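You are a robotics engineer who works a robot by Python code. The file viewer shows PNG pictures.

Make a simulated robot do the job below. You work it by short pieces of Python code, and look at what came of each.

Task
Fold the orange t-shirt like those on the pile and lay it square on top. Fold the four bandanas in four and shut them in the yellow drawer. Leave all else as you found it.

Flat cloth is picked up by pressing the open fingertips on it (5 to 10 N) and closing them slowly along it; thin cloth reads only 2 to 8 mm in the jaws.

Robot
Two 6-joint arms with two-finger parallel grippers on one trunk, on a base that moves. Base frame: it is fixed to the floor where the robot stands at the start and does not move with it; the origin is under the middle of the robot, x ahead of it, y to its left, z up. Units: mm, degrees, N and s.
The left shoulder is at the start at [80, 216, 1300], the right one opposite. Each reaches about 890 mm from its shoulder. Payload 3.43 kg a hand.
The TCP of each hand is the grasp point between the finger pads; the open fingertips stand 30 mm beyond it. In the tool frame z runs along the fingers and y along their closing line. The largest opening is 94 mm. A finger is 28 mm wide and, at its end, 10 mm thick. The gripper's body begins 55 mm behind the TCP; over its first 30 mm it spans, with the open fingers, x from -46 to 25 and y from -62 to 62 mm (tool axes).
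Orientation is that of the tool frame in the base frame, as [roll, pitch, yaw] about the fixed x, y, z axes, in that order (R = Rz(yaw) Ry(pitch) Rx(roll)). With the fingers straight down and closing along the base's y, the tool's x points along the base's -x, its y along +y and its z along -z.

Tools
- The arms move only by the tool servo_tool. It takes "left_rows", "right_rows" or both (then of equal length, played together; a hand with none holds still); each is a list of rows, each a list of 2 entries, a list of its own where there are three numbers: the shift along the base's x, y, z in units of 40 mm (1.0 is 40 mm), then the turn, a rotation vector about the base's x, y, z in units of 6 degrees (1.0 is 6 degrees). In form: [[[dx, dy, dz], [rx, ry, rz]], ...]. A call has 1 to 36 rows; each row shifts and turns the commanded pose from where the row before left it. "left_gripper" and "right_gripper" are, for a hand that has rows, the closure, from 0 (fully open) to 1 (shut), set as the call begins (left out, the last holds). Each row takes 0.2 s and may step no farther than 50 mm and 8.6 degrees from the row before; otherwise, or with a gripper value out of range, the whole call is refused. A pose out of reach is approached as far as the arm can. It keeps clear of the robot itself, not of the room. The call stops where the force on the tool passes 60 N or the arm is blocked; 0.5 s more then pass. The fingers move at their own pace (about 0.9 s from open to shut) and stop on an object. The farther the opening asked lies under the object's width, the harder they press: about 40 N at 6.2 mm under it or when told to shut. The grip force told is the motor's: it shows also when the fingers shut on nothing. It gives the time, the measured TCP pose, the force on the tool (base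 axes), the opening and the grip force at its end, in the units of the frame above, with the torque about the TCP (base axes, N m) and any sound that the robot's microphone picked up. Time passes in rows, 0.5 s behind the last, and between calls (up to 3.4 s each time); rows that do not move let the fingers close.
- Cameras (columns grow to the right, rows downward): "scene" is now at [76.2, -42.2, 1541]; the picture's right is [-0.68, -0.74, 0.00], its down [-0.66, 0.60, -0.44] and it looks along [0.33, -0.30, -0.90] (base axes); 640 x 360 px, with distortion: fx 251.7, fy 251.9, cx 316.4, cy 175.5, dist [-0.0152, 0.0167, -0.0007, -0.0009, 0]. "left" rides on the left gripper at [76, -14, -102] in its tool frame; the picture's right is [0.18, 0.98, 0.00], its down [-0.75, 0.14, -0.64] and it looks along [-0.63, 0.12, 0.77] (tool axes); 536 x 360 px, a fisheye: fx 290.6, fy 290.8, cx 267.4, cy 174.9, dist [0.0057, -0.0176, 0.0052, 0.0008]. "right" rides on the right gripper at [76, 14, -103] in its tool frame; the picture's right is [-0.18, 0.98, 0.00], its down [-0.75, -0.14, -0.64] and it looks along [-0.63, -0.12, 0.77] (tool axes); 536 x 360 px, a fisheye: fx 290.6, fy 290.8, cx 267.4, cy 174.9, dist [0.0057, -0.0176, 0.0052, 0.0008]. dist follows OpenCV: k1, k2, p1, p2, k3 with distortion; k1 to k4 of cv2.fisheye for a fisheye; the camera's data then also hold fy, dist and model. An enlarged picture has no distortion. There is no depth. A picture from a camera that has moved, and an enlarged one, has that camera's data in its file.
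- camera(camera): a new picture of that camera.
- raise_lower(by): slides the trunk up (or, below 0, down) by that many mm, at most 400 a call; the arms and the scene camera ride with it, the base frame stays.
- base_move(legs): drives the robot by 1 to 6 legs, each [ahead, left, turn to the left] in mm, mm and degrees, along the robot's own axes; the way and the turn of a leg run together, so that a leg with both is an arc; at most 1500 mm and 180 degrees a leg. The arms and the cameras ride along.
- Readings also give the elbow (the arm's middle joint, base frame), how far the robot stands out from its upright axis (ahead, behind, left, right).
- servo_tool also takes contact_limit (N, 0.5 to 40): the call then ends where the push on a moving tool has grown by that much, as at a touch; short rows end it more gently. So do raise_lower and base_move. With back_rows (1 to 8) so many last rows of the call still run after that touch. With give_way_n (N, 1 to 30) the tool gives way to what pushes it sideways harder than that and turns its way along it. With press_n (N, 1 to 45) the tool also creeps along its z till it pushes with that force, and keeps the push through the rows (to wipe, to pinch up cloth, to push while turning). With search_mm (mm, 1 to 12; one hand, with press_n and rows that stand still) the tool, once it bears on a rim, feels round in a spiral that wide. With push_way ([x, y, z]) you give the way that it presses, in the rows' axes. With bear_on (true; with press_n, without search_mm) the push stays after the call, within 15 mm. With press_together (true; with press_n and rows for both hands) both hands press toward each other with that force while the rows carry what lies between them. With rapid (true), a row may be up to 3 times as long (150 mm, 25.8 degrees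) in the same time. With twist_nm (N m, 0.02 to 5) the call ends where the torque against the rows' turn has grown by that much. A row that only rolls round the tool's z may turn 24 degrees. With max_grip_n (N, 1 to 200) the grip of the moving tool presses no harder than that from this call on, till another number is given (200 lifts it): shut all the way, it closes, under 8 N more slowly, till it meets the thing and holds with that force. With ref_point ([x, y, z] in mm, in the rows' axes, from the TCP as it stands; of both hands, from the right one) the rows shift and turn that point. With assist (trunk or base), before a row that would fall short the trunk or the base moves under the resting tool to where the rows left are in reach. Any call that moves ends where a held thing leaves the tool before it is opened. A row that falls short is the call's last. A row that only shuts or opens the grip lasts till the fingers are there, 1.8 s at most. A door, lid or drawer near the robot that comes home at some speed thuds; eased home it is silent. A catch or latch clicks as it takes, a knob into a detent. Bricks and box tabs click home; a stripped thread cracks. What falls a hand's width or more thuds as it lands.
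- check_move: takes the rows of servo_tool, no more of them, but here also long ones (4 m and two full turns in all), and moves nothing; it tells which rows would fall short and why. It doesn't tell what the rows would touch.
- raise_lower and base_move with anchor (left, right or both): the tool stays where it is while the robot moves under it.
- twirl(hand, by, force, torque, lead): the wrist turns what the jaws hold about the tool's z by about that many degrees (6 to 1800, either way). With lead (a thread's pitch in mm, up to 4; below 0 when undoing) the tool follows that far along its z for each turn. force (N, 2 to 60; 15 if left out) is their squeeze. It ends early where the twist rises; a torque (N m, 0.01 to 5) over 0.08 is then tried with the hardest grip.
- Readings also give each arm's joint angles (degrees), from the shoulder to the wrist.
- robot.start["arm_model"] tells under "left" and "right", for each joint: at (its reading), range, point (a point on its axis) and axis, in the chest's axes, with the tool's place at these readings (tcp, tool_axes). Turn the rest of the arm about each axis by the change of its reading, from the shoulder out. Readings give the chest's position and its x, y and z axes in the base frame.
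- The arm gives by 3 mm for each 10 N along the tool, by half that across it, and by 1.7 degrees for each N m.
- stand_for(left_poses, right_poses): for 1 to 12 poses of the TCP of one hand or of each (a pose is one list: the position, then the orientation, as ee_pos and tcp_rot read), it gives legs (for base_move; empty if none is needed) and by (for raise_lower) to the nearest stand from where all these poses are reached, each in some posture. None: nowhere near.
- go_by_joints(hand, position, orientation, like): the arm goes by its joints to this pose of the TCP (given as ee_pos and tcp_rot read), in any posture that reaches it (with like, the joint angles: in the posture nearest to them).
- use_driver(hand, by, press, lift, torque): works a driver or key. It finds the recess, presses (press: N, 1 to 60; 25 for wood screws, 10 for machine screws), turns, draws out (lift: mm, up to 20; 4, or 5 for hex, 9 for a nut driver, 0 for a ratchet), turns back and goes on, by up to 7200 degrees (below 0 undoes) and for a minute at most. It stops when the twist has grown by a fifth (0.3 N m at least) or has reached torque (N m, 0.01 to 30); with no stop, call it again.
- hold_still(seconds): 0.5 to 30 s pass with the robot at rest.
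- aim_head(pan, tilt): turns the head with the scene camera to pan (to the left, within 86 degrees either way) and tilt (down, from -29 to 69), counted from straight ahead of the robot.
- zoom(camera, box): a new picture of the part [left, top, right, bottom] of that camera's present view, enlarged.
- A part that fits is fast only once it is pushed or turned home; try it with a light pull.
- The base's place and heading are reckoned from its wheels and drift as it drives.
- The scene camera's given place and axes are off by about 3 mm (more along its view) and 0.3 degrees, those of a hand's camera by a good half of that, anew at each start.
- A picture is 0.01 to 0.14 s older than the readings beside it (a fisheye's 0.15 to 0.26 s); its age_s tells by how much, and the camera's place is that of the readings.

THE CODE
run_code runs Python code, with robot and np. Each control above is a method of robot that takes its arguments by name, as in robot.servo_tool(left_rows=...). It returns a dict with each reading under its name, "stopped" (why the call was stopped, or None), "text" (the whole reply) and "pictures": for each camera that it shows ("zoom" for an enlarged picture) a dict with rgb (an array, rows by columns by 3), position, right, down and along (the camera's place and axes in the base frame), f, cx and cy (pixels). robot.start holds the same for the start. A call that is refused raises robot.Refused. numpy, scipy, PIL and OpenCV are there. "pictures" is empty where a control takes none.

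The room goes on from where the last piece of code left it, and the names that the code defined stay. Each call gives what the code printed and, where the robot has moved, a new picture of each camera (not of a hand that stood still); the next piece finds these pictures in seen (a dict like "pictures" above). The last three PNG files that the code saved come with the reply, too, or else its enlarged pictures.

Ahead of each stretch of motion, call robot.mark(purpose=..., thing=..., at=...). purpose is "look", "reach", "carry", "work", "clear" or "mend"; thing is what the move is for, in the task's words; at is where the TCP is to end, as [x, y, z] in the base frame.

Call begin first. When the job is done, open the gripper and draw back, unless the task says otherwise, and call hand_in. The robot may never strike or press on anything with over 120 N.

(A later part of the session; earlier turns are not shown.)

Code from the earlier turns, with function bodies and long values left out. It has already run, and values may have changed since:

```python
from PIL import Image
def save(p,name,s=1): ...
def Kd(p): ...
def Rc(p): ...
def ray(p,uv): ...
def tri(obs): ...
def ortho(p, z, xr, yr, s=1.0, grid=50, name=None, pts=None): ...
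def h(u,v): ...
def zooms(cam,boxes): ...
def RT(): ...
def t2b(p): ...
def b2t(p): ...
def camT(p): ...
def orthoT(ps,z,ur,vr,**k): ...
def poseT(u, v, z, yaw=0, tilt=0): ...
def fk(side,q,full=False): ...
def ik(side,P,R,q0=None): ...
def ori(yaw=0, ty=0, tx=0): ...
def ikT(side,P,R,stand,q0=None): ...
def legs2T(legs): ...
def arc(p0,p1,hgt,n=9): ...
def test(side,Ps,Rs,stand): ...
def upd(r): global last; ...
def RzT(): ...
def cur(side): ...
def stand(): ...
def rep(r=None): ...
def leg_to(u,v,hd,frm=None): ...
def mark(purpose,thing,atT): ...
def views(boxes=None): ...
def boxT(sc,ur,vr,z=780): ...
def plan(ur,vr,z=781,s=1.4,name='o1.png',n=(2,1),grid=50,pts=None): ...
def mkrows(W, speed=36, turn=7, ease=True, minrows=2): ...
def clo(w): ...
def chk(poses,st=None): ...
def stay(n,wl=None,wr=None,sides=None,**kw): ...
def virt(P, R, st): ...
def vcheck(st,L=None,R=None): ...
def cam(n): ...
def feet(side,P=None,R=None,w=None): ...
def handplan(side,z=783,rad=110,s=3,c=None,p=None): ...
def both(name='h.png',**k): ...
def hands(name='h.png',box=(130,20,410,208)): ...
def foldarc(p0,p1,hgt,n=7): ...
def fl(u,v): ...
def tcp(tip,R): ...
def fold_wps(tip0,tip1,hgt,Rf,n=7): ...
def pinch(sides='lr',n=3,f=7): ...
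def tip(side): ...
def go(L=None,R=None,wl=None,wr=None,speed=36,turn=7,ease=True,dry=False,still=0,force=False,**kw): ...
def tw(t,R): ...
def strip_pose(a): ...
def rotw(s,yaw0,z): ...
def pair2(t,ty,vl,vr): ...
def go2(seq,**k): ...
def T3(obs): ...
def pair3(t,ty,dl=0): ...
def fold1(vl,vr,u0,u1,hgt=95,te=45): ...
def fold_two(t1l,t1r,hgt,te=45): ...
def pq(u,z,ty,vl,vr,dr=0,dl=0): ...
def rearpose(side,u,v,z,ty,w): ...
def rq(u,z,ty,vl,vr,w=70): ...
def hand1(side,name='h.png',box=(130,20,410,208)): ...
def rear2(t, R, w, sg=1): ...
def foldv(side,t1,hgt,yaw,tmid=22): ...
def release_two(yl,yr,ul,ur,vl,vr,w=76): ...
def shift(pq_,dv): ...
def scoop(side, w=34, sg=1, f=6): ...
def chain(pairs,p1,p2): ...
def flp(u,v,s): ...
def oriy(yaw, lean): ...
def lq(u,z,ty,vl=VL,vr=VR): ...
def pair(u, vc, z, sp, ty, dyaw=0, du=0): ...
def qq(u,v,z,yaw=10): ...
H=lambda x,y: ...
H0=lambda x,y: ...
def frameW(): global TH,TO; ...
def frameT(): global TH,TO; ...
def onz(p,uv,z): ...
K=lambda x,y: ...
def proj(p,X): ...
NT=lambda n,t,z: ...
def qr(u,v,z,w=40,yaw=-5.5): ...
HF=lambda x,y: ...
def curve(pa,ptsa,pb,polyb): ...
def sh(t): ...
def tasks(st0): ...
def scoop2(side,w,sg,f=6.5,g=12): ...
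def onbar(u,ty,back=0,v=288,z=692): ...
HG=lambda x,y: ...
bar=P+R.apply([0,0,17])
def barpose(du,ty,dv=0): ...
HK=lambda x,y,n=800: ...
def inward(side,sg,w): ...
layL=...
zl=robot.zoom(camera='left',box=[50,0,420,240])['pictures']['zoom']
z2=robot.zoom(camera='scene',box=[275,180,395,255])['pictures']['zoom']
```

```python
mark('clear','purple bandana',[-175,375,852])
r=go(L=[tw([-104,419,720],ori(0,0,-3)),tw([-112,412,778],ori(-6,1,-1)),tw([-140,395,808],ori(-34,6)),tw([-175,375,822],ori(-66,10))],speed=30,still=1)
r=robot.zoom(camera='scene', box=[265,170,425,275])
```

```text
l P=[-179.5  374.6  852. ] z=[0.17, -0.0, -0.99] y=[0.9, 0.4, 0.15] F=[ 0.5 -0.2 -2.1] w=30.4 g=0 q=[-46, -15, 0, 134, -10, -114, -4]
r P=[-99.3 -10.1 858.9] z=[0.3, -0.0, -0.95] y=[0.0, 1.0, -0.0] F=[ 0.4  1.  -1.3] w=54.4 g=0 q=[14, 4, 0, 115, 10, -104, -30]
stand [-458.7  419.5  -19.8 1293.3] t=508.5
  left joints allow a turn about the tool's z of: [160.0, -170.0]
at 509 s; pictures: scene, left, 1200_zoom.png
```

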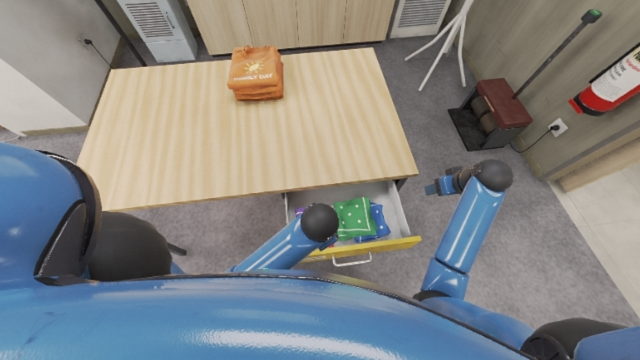

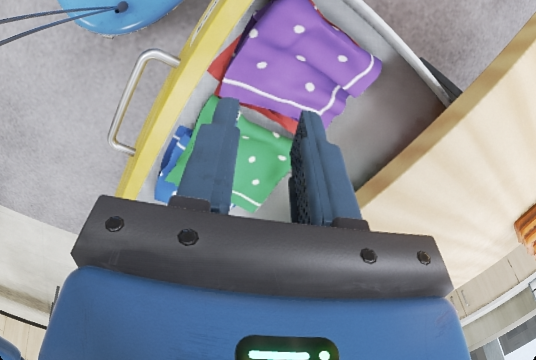

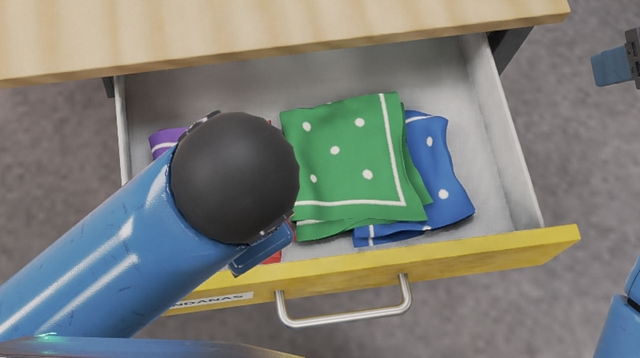

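```python
r=robot.zoom(camera='left', box=[200,0,400,140])
r2=robot.zoom(camera='left', box=[80,20,260,200])
print(bar)
```

```text
[-30.9 286.7 697. ]
at 509 s; pictures: 1202_zoom.png, 1203_zoom.png
```

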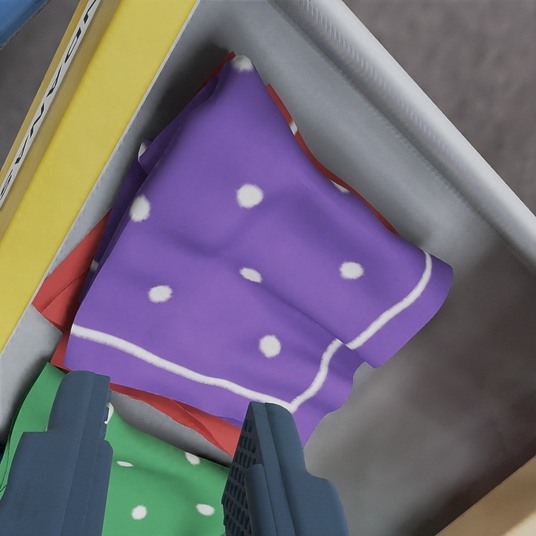

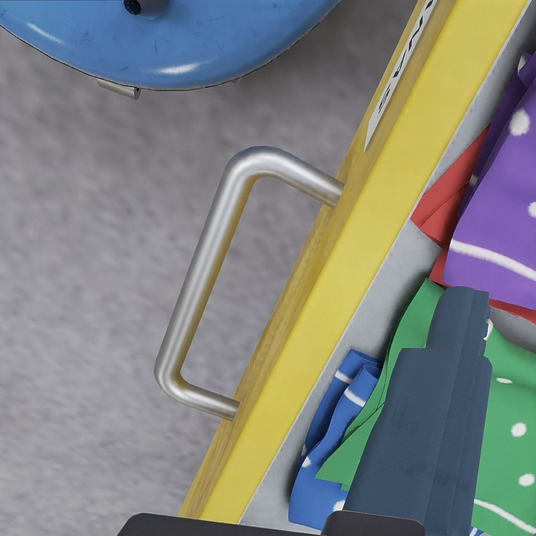

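```python
pl=cam('left'); z1=r['pictures']['zoom']; z2=r2['pictures']['zoom']
orthoT([pl,z1,z2],682,(-280,20),(180,480),s=2.4,grid=20,name='o1.png')
sc=cam('scene'); zs=robot.zoom(camera='scene', box=[265,170,425,275])['pictures']['zoom']
# purple far-left corner
T3([(z1,(450,268)),(zs,(151,135))])
T3([(z1,(430,254)),(zs,(152,146))])
# handle corners
T3([(z2,(250,162)),(zs,(286,321))])
T3([(z2,(166,380)),(zs,(405,306))])
print(onz(z2,(205,270),697), onz(zs,(345,317),697))
```

```text
[-40.8 433.9 675.7] [2.1, 2.1]
[-52.5 433.5 673.6] [1.4, 1.4]
[-250.4  324.3  697.8] [0.8, 0.8]
[-252.4  210.1  694.8] [1.1, 1.1]
[-253.2  274.7  697. ] [-253.6  268.4  697. ]
at 509 s; pictures: o1.png
```

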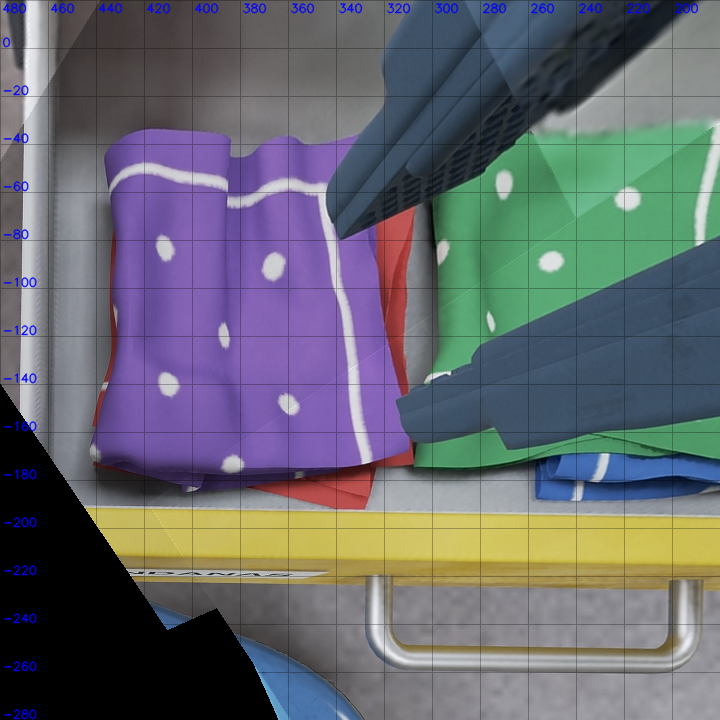

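```python
pr=cam('right'); save(pr['rgb'],'pr.png')
uv=proj(pr,t2b([[-175,440,680],[-35,440,680],[-175,310,680],[-35,310,680],[-175,110,665],[-35,110,665]])); print(uv.round())
```

```text
[[600. -32.]
 [569.  47.]
 [546. -57.]
 [518.  41.]
 [379. -94.]
 [378.  33.]]
at 509 s; pictures: pr.png
```

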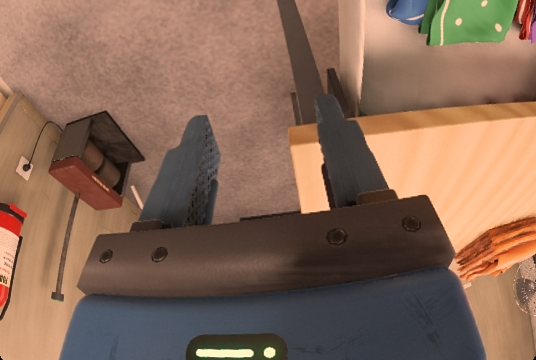

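```python
mark('reach','yellow drawer handle',[-251,288,765])
r=go(L=[tw([-232,310,792],ori(-84,3)),tw([-250,289,735],ori(-90,0))],wl=22,speed=30,still=1)
r2=robot.zoom(camera='left', box=[130,0,410,208])
zs=robot.zoom(camera='scene', box=[265,170,425,275])
```

```text
l P=[-250.8  288.7  764.6] z=[0.01, -0.0, -1.0] y=[1.0, -0.0, 0.01] F=[-0.3 -0.2  0.1] w=22.4 g=0 q=[-59, -7, 0, 111, 0, -104, -11]
r P=[-99.2 -10.  858.9] z=[0.3, -0.0, -0.95] y=[0.0, 1.0, -0.0] F=[ 0.9  1.1 -1.4] w=54.4 g=0 q=[14, 4, 0, 115, 10, -104, -30]
stand [-458.7  419.4  -19.8 1293.3] t=510.3
  left joints allow a turn about the tool's z of: [160.0, -180.0]
at 510 s; pictures: scene, left, 1210_zoom.png, 1211_zoom.png
```

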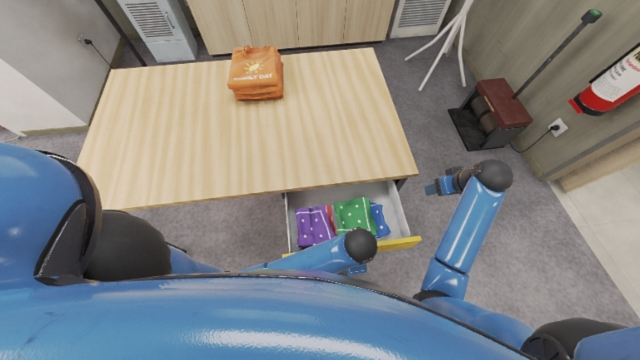

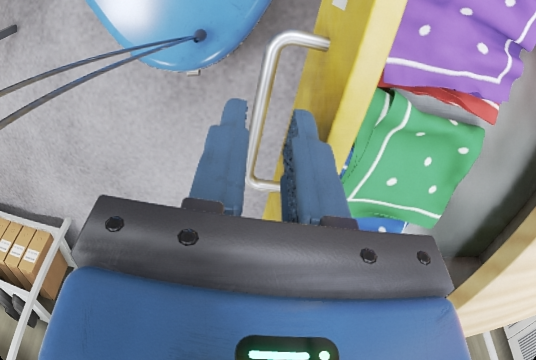

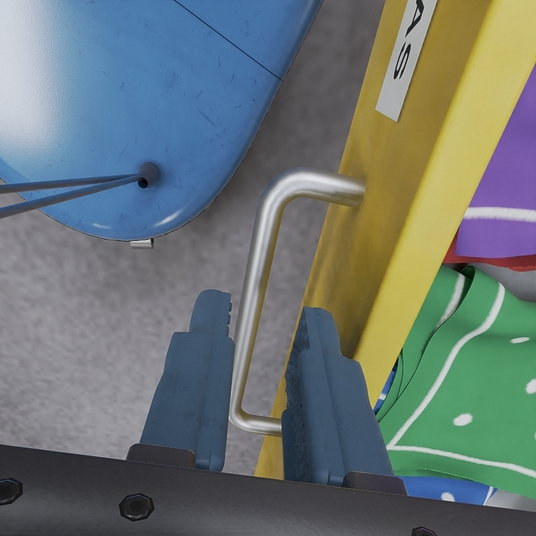

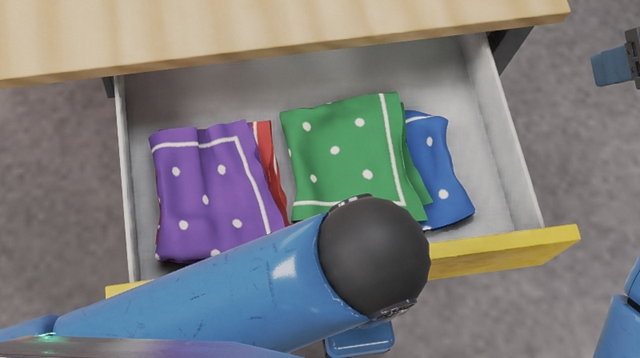

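```python
Z=zs['pictures']['zoom']; zb=r2['pictures']['zoom']
for a,b in [((351,269),(177,171)),((269,346),(222,168)),((250,274),(206,199)),((249,196),(183,224)),((160,293),(237,223)),((140,208),(216,253)),((292,408),(238,139))]:
    T3([(z1,a),(Z,b)])
print('bar', onz(zb,(252,290),697), onz(zb,(262,240),697))
T3([(z2,(250,162)),(zb,(284,186))]); T3([(z2,(166,380)),(zb,(238,420))])
print(barpose(-220,0)[0])
go(L=[barpose(-220,0),barpose(-150,8),barpose(-85,21),barpose(-35,33),barpose(0,36)],dry=True);
```

```text
[-86.9 410.5 686.1] [1.8, 1.8]
[-85.4 362.4 671. ] [0.7, 0.7]
[-114.9  383.4  668.7] [1.1, 1.1]
[-142.2  409.7  686.2] [1.0, 1.0]
[-142.9  354.6  664.5] [0.8, 0.8]
[-170.   379.8  664.8] [1.0, 1.0]
[-57.  342.9 677.4] [2.5, 2.5]
bar [-254.6  286.5  697. ] [-254.3  307.2  697. ]
[-250.9  329.7  708.3] [0.2, 0.2]
[-252.   235.7  721.6] [0.5, 0.5]
[-250.9  286.7  714. ]
N 10 model {'left': (np.float64(0.0), 8, 11, [-59.0, -7.0, 0.0, 88.0, -34.0, -104.0, -20.0], [-44.0, -2.0, 0.0, 111.0, -0.0, -73.0, -11.0])}
every row is in reach
at 510 s; pictures: scene
```

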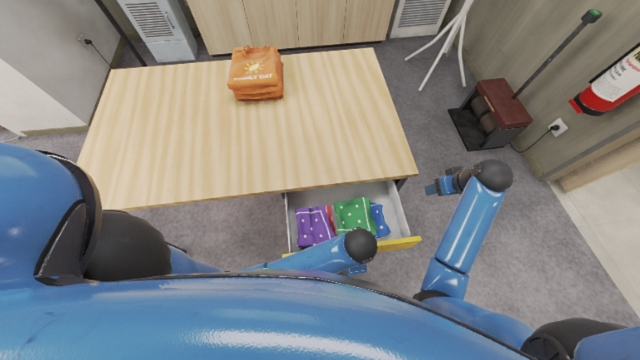

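```python
mark('reach','yellow drawer handle',barpose(-221.5,0)[0])
r=go(L=[barpose(-221.5,0)],speed=20,contact_limit=10)
print(r['stopped'])
if not r['stopped']:
    r=stay(1,wl=0,max_grip_n=18)
r2=robot.zoom(camera='left', box=[130,0,410,208])
```

```text
l P=[-252.2  287.3  714.2] z=[-0.0, -0.0, -1.0] y=[1.0, -0.0, -0.0] F=[-0.6  1.3 -0.5] w=22.4 g=0 q=[-59, -7, 0, 102, 0, -95, -11]
r P=[-99.2 -10.2 858.8] z=[0.3, -0.0, -0.95] y=[0.0, 1.0, -0.0] F=[ 0.7  1.  -1.4] w=54.4 g=0 q=[14, 4, 0, 115, 10, -104, -30]
stand [-458.7  419.4  -19.8 1293.3] t=512.8
  left joints allow a turn about the tool's z of: [160.0, -180.0]
None
l P=[-251.5  287.1  713.9] z=[-0.0, -0.0, -1.0] y=[1.0, 0.01, -0.0] F=[ 3.2  0.8 -0.5] w=9.9 g=17 q=[-59, -7, 0, 102, 0, -95, -10]
r P=[-98.9 -10.1 858.8] z=[0.3, -0.0, -0.95] y=[0.0, 1.0, -0.0] F=[ 0.7  1.1 -1.3] w=54.4 g=0 q=[14, 4, 0, 115, 10, -104, -30]
stand [-458.4  419.4  -19.8 1293.3] t=514.0
  left joints allow a turn about the tool's z of: [160.0, -180.0]
at 514 s; pictures: scene, left, 1218_zoom.png
```

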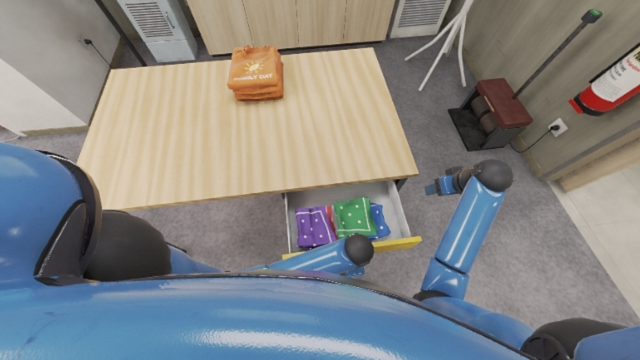

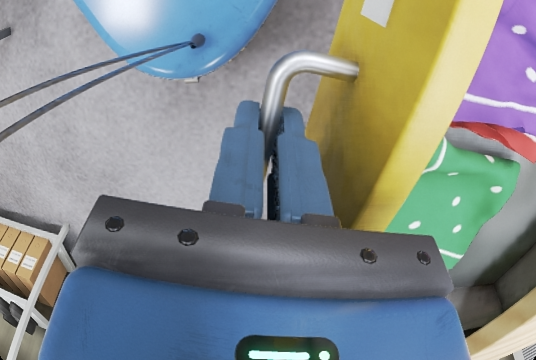

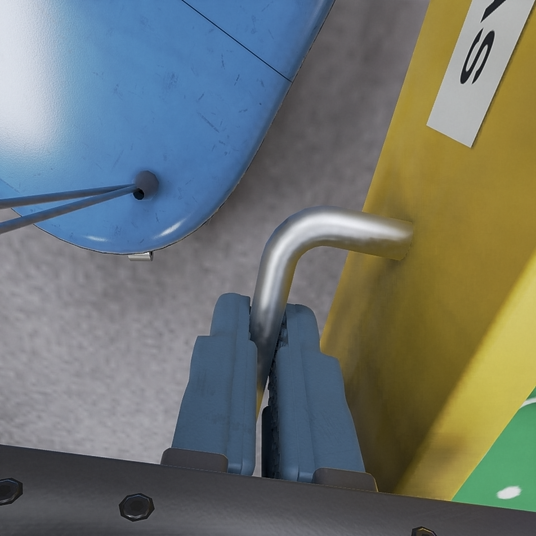

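```python
mark('work','yellow drawer',barpose(0,36)[0])
r=go(L=[barpose(-150,8),barpose(-85,21),barpose(-35,33),barpose(-16,35)],speed=14,turn=4)
print(r['stopped'], r['text'][-400:])
zs=robot.zoom(camera='scene', box=[265,160,425,250])
```

```text
l P=[-58.2 286.1 710.9] z=[0.57, 0.01, -0.82] y=[0.82, 0.0, 0.57] F=[-3.9 -2.2 -0.2] w=9.9 g=18 q=[-46, -2, 0, 90, -33, -75, -18]
r P=[-99.5 -10.2 858.9] z=[0.31, -0.0, -0.95] y=[0.0, 1.0, -0.0] F=[ 0.5  1.3 -1.1] w=54.4 g=0 q=[14, 4, 0, 115, 10, -104, -30]
stand [-459.1  419.2  -19.8 1293.2] t=517.6
  left joints allow a turn about the tool's z of: [150.0, -190.0]
None -103.7, -30.2]
right_elbow: [57.0, -289.0, 934.0]
left joints allow a turn about the tool's z of: [150.0, -190.0]
trunk travel left (down, up): [-625.0, 215.0]
robot x, y, heading: [71.6, -18.0, -34.8]
stands out: [520.0, 390.0, 360.0, 380.0]
chest position: [74.4, -21.4, 1293.2]
chest axes: [[0.8219, -0.5696, 0.0001], [0.5696, 0.8219, 0.0004], [-0.0003, -0.0003, 1.0]]
head pan, tilt: [12.0, 62.0]
at 518 s; pictures: scene, left, 1222_zoom.png
```

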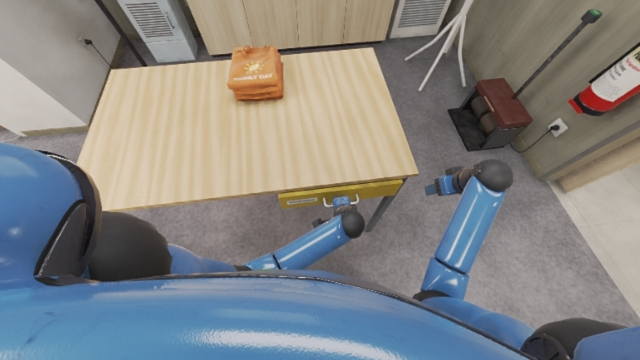

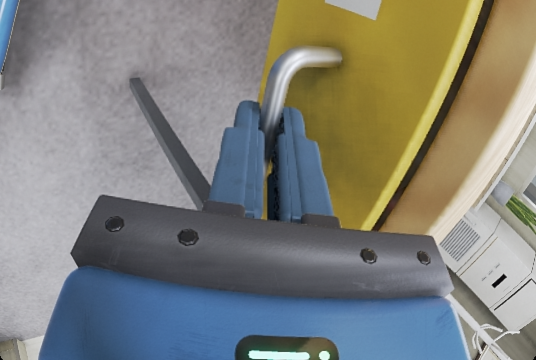

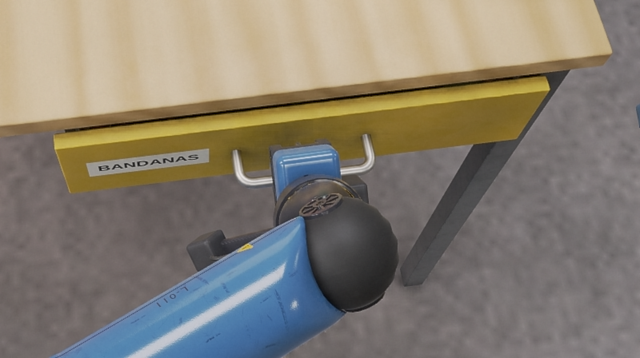

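```python
r=go(L=[barpose(5,36)],speed=3,turn=2,ease=False,contact_limit=7)
print(r['stopped']); print(r['text'][:500])
P,R=cur('left'); print('bar at',(P+R.apply([0,0,17])).round(1))
zs=robot.zoom(camera='scene', box=[265,160,425,250])
```

```text
STOPPED: stopped in row 8 (left hand): the force on the tool changed by as much as was asked; the commanded pose now lies on the row's line, as far along as the tool got
l P=[-39.8 286.3 710.7] z=[0.58, -0.01, -0.81] y=[0.81, 0.0, 0.58] F=[ 0.7 -3.3  1.1] w=9.9 g=18 q=[-44, -2, 0, 89, -33, -72, -20]
r P=[-99.2 -10.3 858.8] z=[0.3, 0.0, -0.95] y=[0.0, 1.0, 0.0] F=[ 0.9  1.4 -0.4] w=54.4 g=0 q=[14, 4, 0, 115, 10, -104, -30]
stand [-458.9  419.1  -19.8 1293.3] t=519.9
  left joints allow a turn about the tool's z of: [150.0, -190.0] | heard: click | stopped in row 8 (left hand): the force on the tool changed by as much as was asked; the commanded pose now lies on the row's line, as far along as the tool got
stopped in row 8 (left hand): the force on the tool changed by as much as was asked; the commanded pose now lies on the row's line, as far along as the tool got
time_s: 519.9
left_ee_pos: [445.5, -257.7, 710.7]
left_tcp_rot: [144.2, 0.5, 75.0]
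left_wrist_force: [-0.2, -3.4, 1.1]
left_torque: [0.04, 0.63, 0.15]
left_width: 9.9
left_grasp_force: 17.8
left_joint angles: [-44.0, -1.6, 0.0, 88.7, -33.2, -72.2, -19.9]
left_elbow: [269.1, 84.0, 930.0]
right_ee_pos: [311.8, -529.0, 858.8]
right_tcp_rot: [179.9, 17.7, 165.0]
right_wrist_force: [1.2, 1.1, -0.4]
right_torque: [-0.13, 0.24, -0.11]
right_width: 54.4
right_grasp_force: 0.1
right_joint angles: [14.2, 
bar at [-29.8 286.2 696.9]
at 520 s; pictures: scene, left, 1226_zoom.png
```

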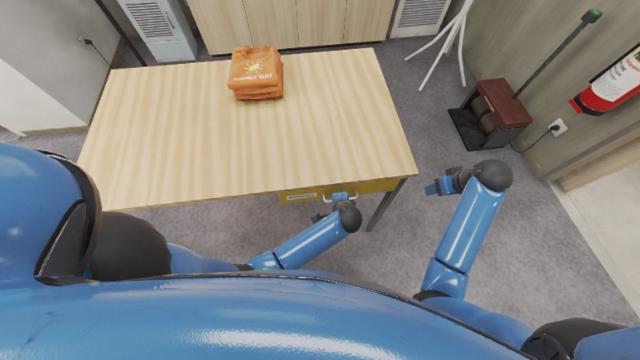

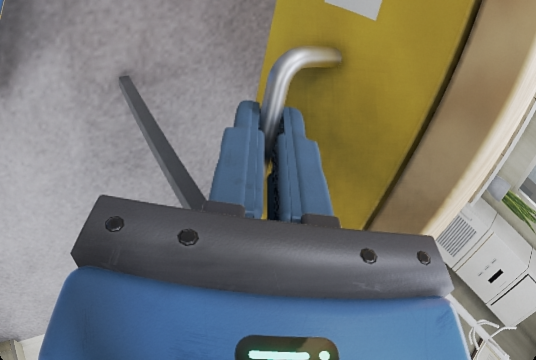

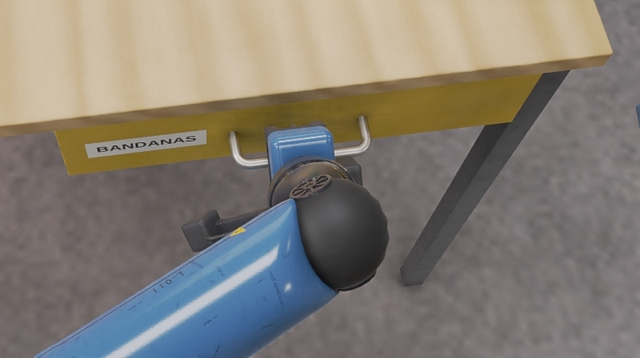

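```python
mark('clear','yellow drawer',[-170,310,830])
P,R=cur('left')
r=stay(1,wl=22,max_grip_n=200)
assert r['left_width']>18
r=go(L=[(P-R.apply([0,0,60]),R)],speed=20)
r=go(L=[(np.array([-170,310,830.]),ori(-75,22))],wl=94,speed=30,still=1)
zs=robot.zoom(camera='scene', box=[265,160,425,250])
zp=robot.zoom(camera='scene', box=[200,35,320,110])
```

```text
l P=[-39.  288.3 711.5] z=[0.59, -0.0, -0.81] y=[0.81, 0.0, 0.59] F=[2.1 0.  0.5] w=21.9 g=0 q=[-44, -2, 0, 89, -33, -73, -20]
r P=[-98.9  -9.8 858.9] z=[0.3, -0.0, -0.95] y=[0.0, 1.0, 0.0] F=[ 1.   1.4 -0.3] w=54.4 g=0 q=[14, 4, 0, 115, 10, -104, -30]
stand [-458.5  419.6  -19.8 1293.3] t=520.4
  left joints allow a turn about the tool's z of: [150.0, -190.0]
l P=[-75.4 286.  758.5] z=[0.58, -0.01, -0.81] y=[0.81, 0.0, 0.58] F=[ 1.2 -2.7 -0.8] w=21.9 g=0 q=[-50, -4, 0, 100, -33, -83, -20]
r P=[-99.2 -10.2 858.9] z=[0.3, -0.0, -0.95] y=[0.0, 1.0, 0.0] F=[ 0.9  1.4 -0.3] w=54.4 g=0 q=[14, 4, 0, 115, 10, -104, -30]
stand [-458.8  419.3  -19.8 1293.3] t=521.8
  left joints allow a turn about the tool's z of: [150.0, -190.0]
l P=[-170.   310.7  830.2] z=[0.38, -0.0, -0.93] y=[0.9, 0.26, 0.36] F=[ 1.1 -1.9 -0.4] w=94.1 g=0 q=[-58, -8, 0, 121, -23, -107, -6]
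r P=[-99.3 -10.1 858.9] z=[0.3, -0.0, -0.95] y=[0.0, 1.0, 0.0] F=[ 0.9  1.5 -0.4] w=54.4 g=0 q=[14, 4, 0, 115, 10, -104, -30]
stand [-458.7  419.5  -19.8 1293.3] t=523.4
  left joints allow a turn about the tool's z of: [160.0, -170.0]
at 523 s; pictures: scene, left, 1233_zoom.png, 1234_zoom.png
```

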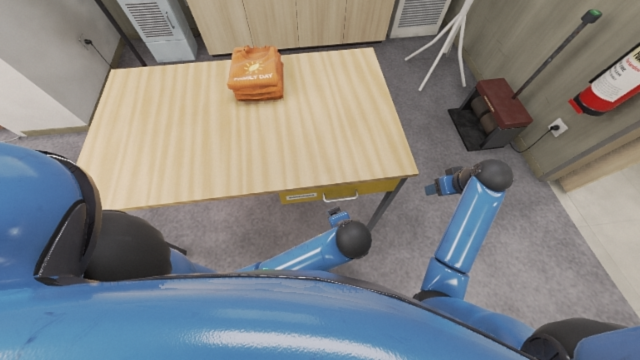

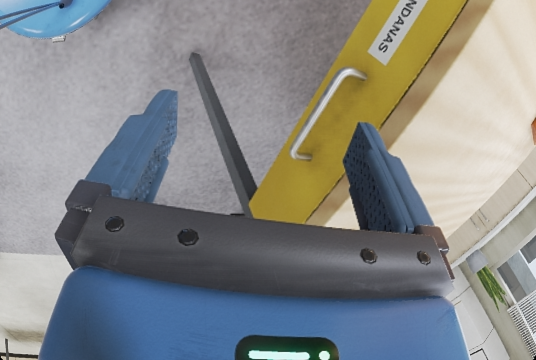

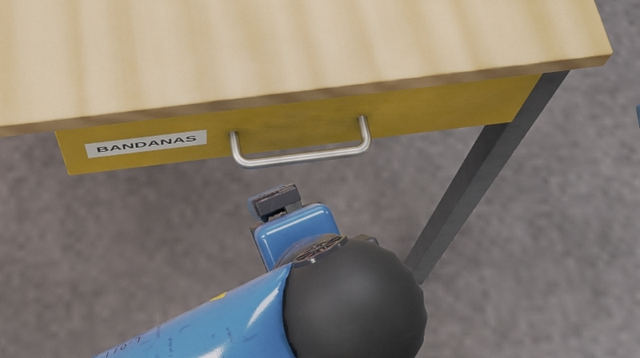

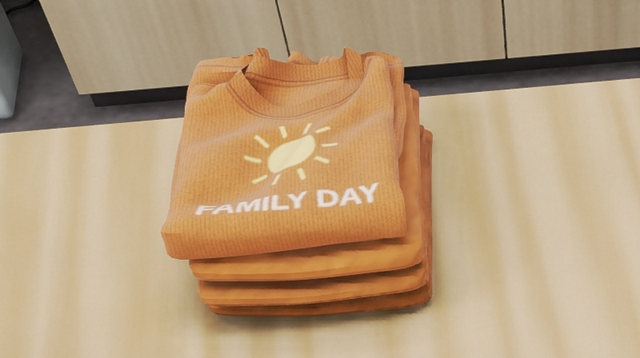

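Request:
hand_in()

```text
Handed in.
```

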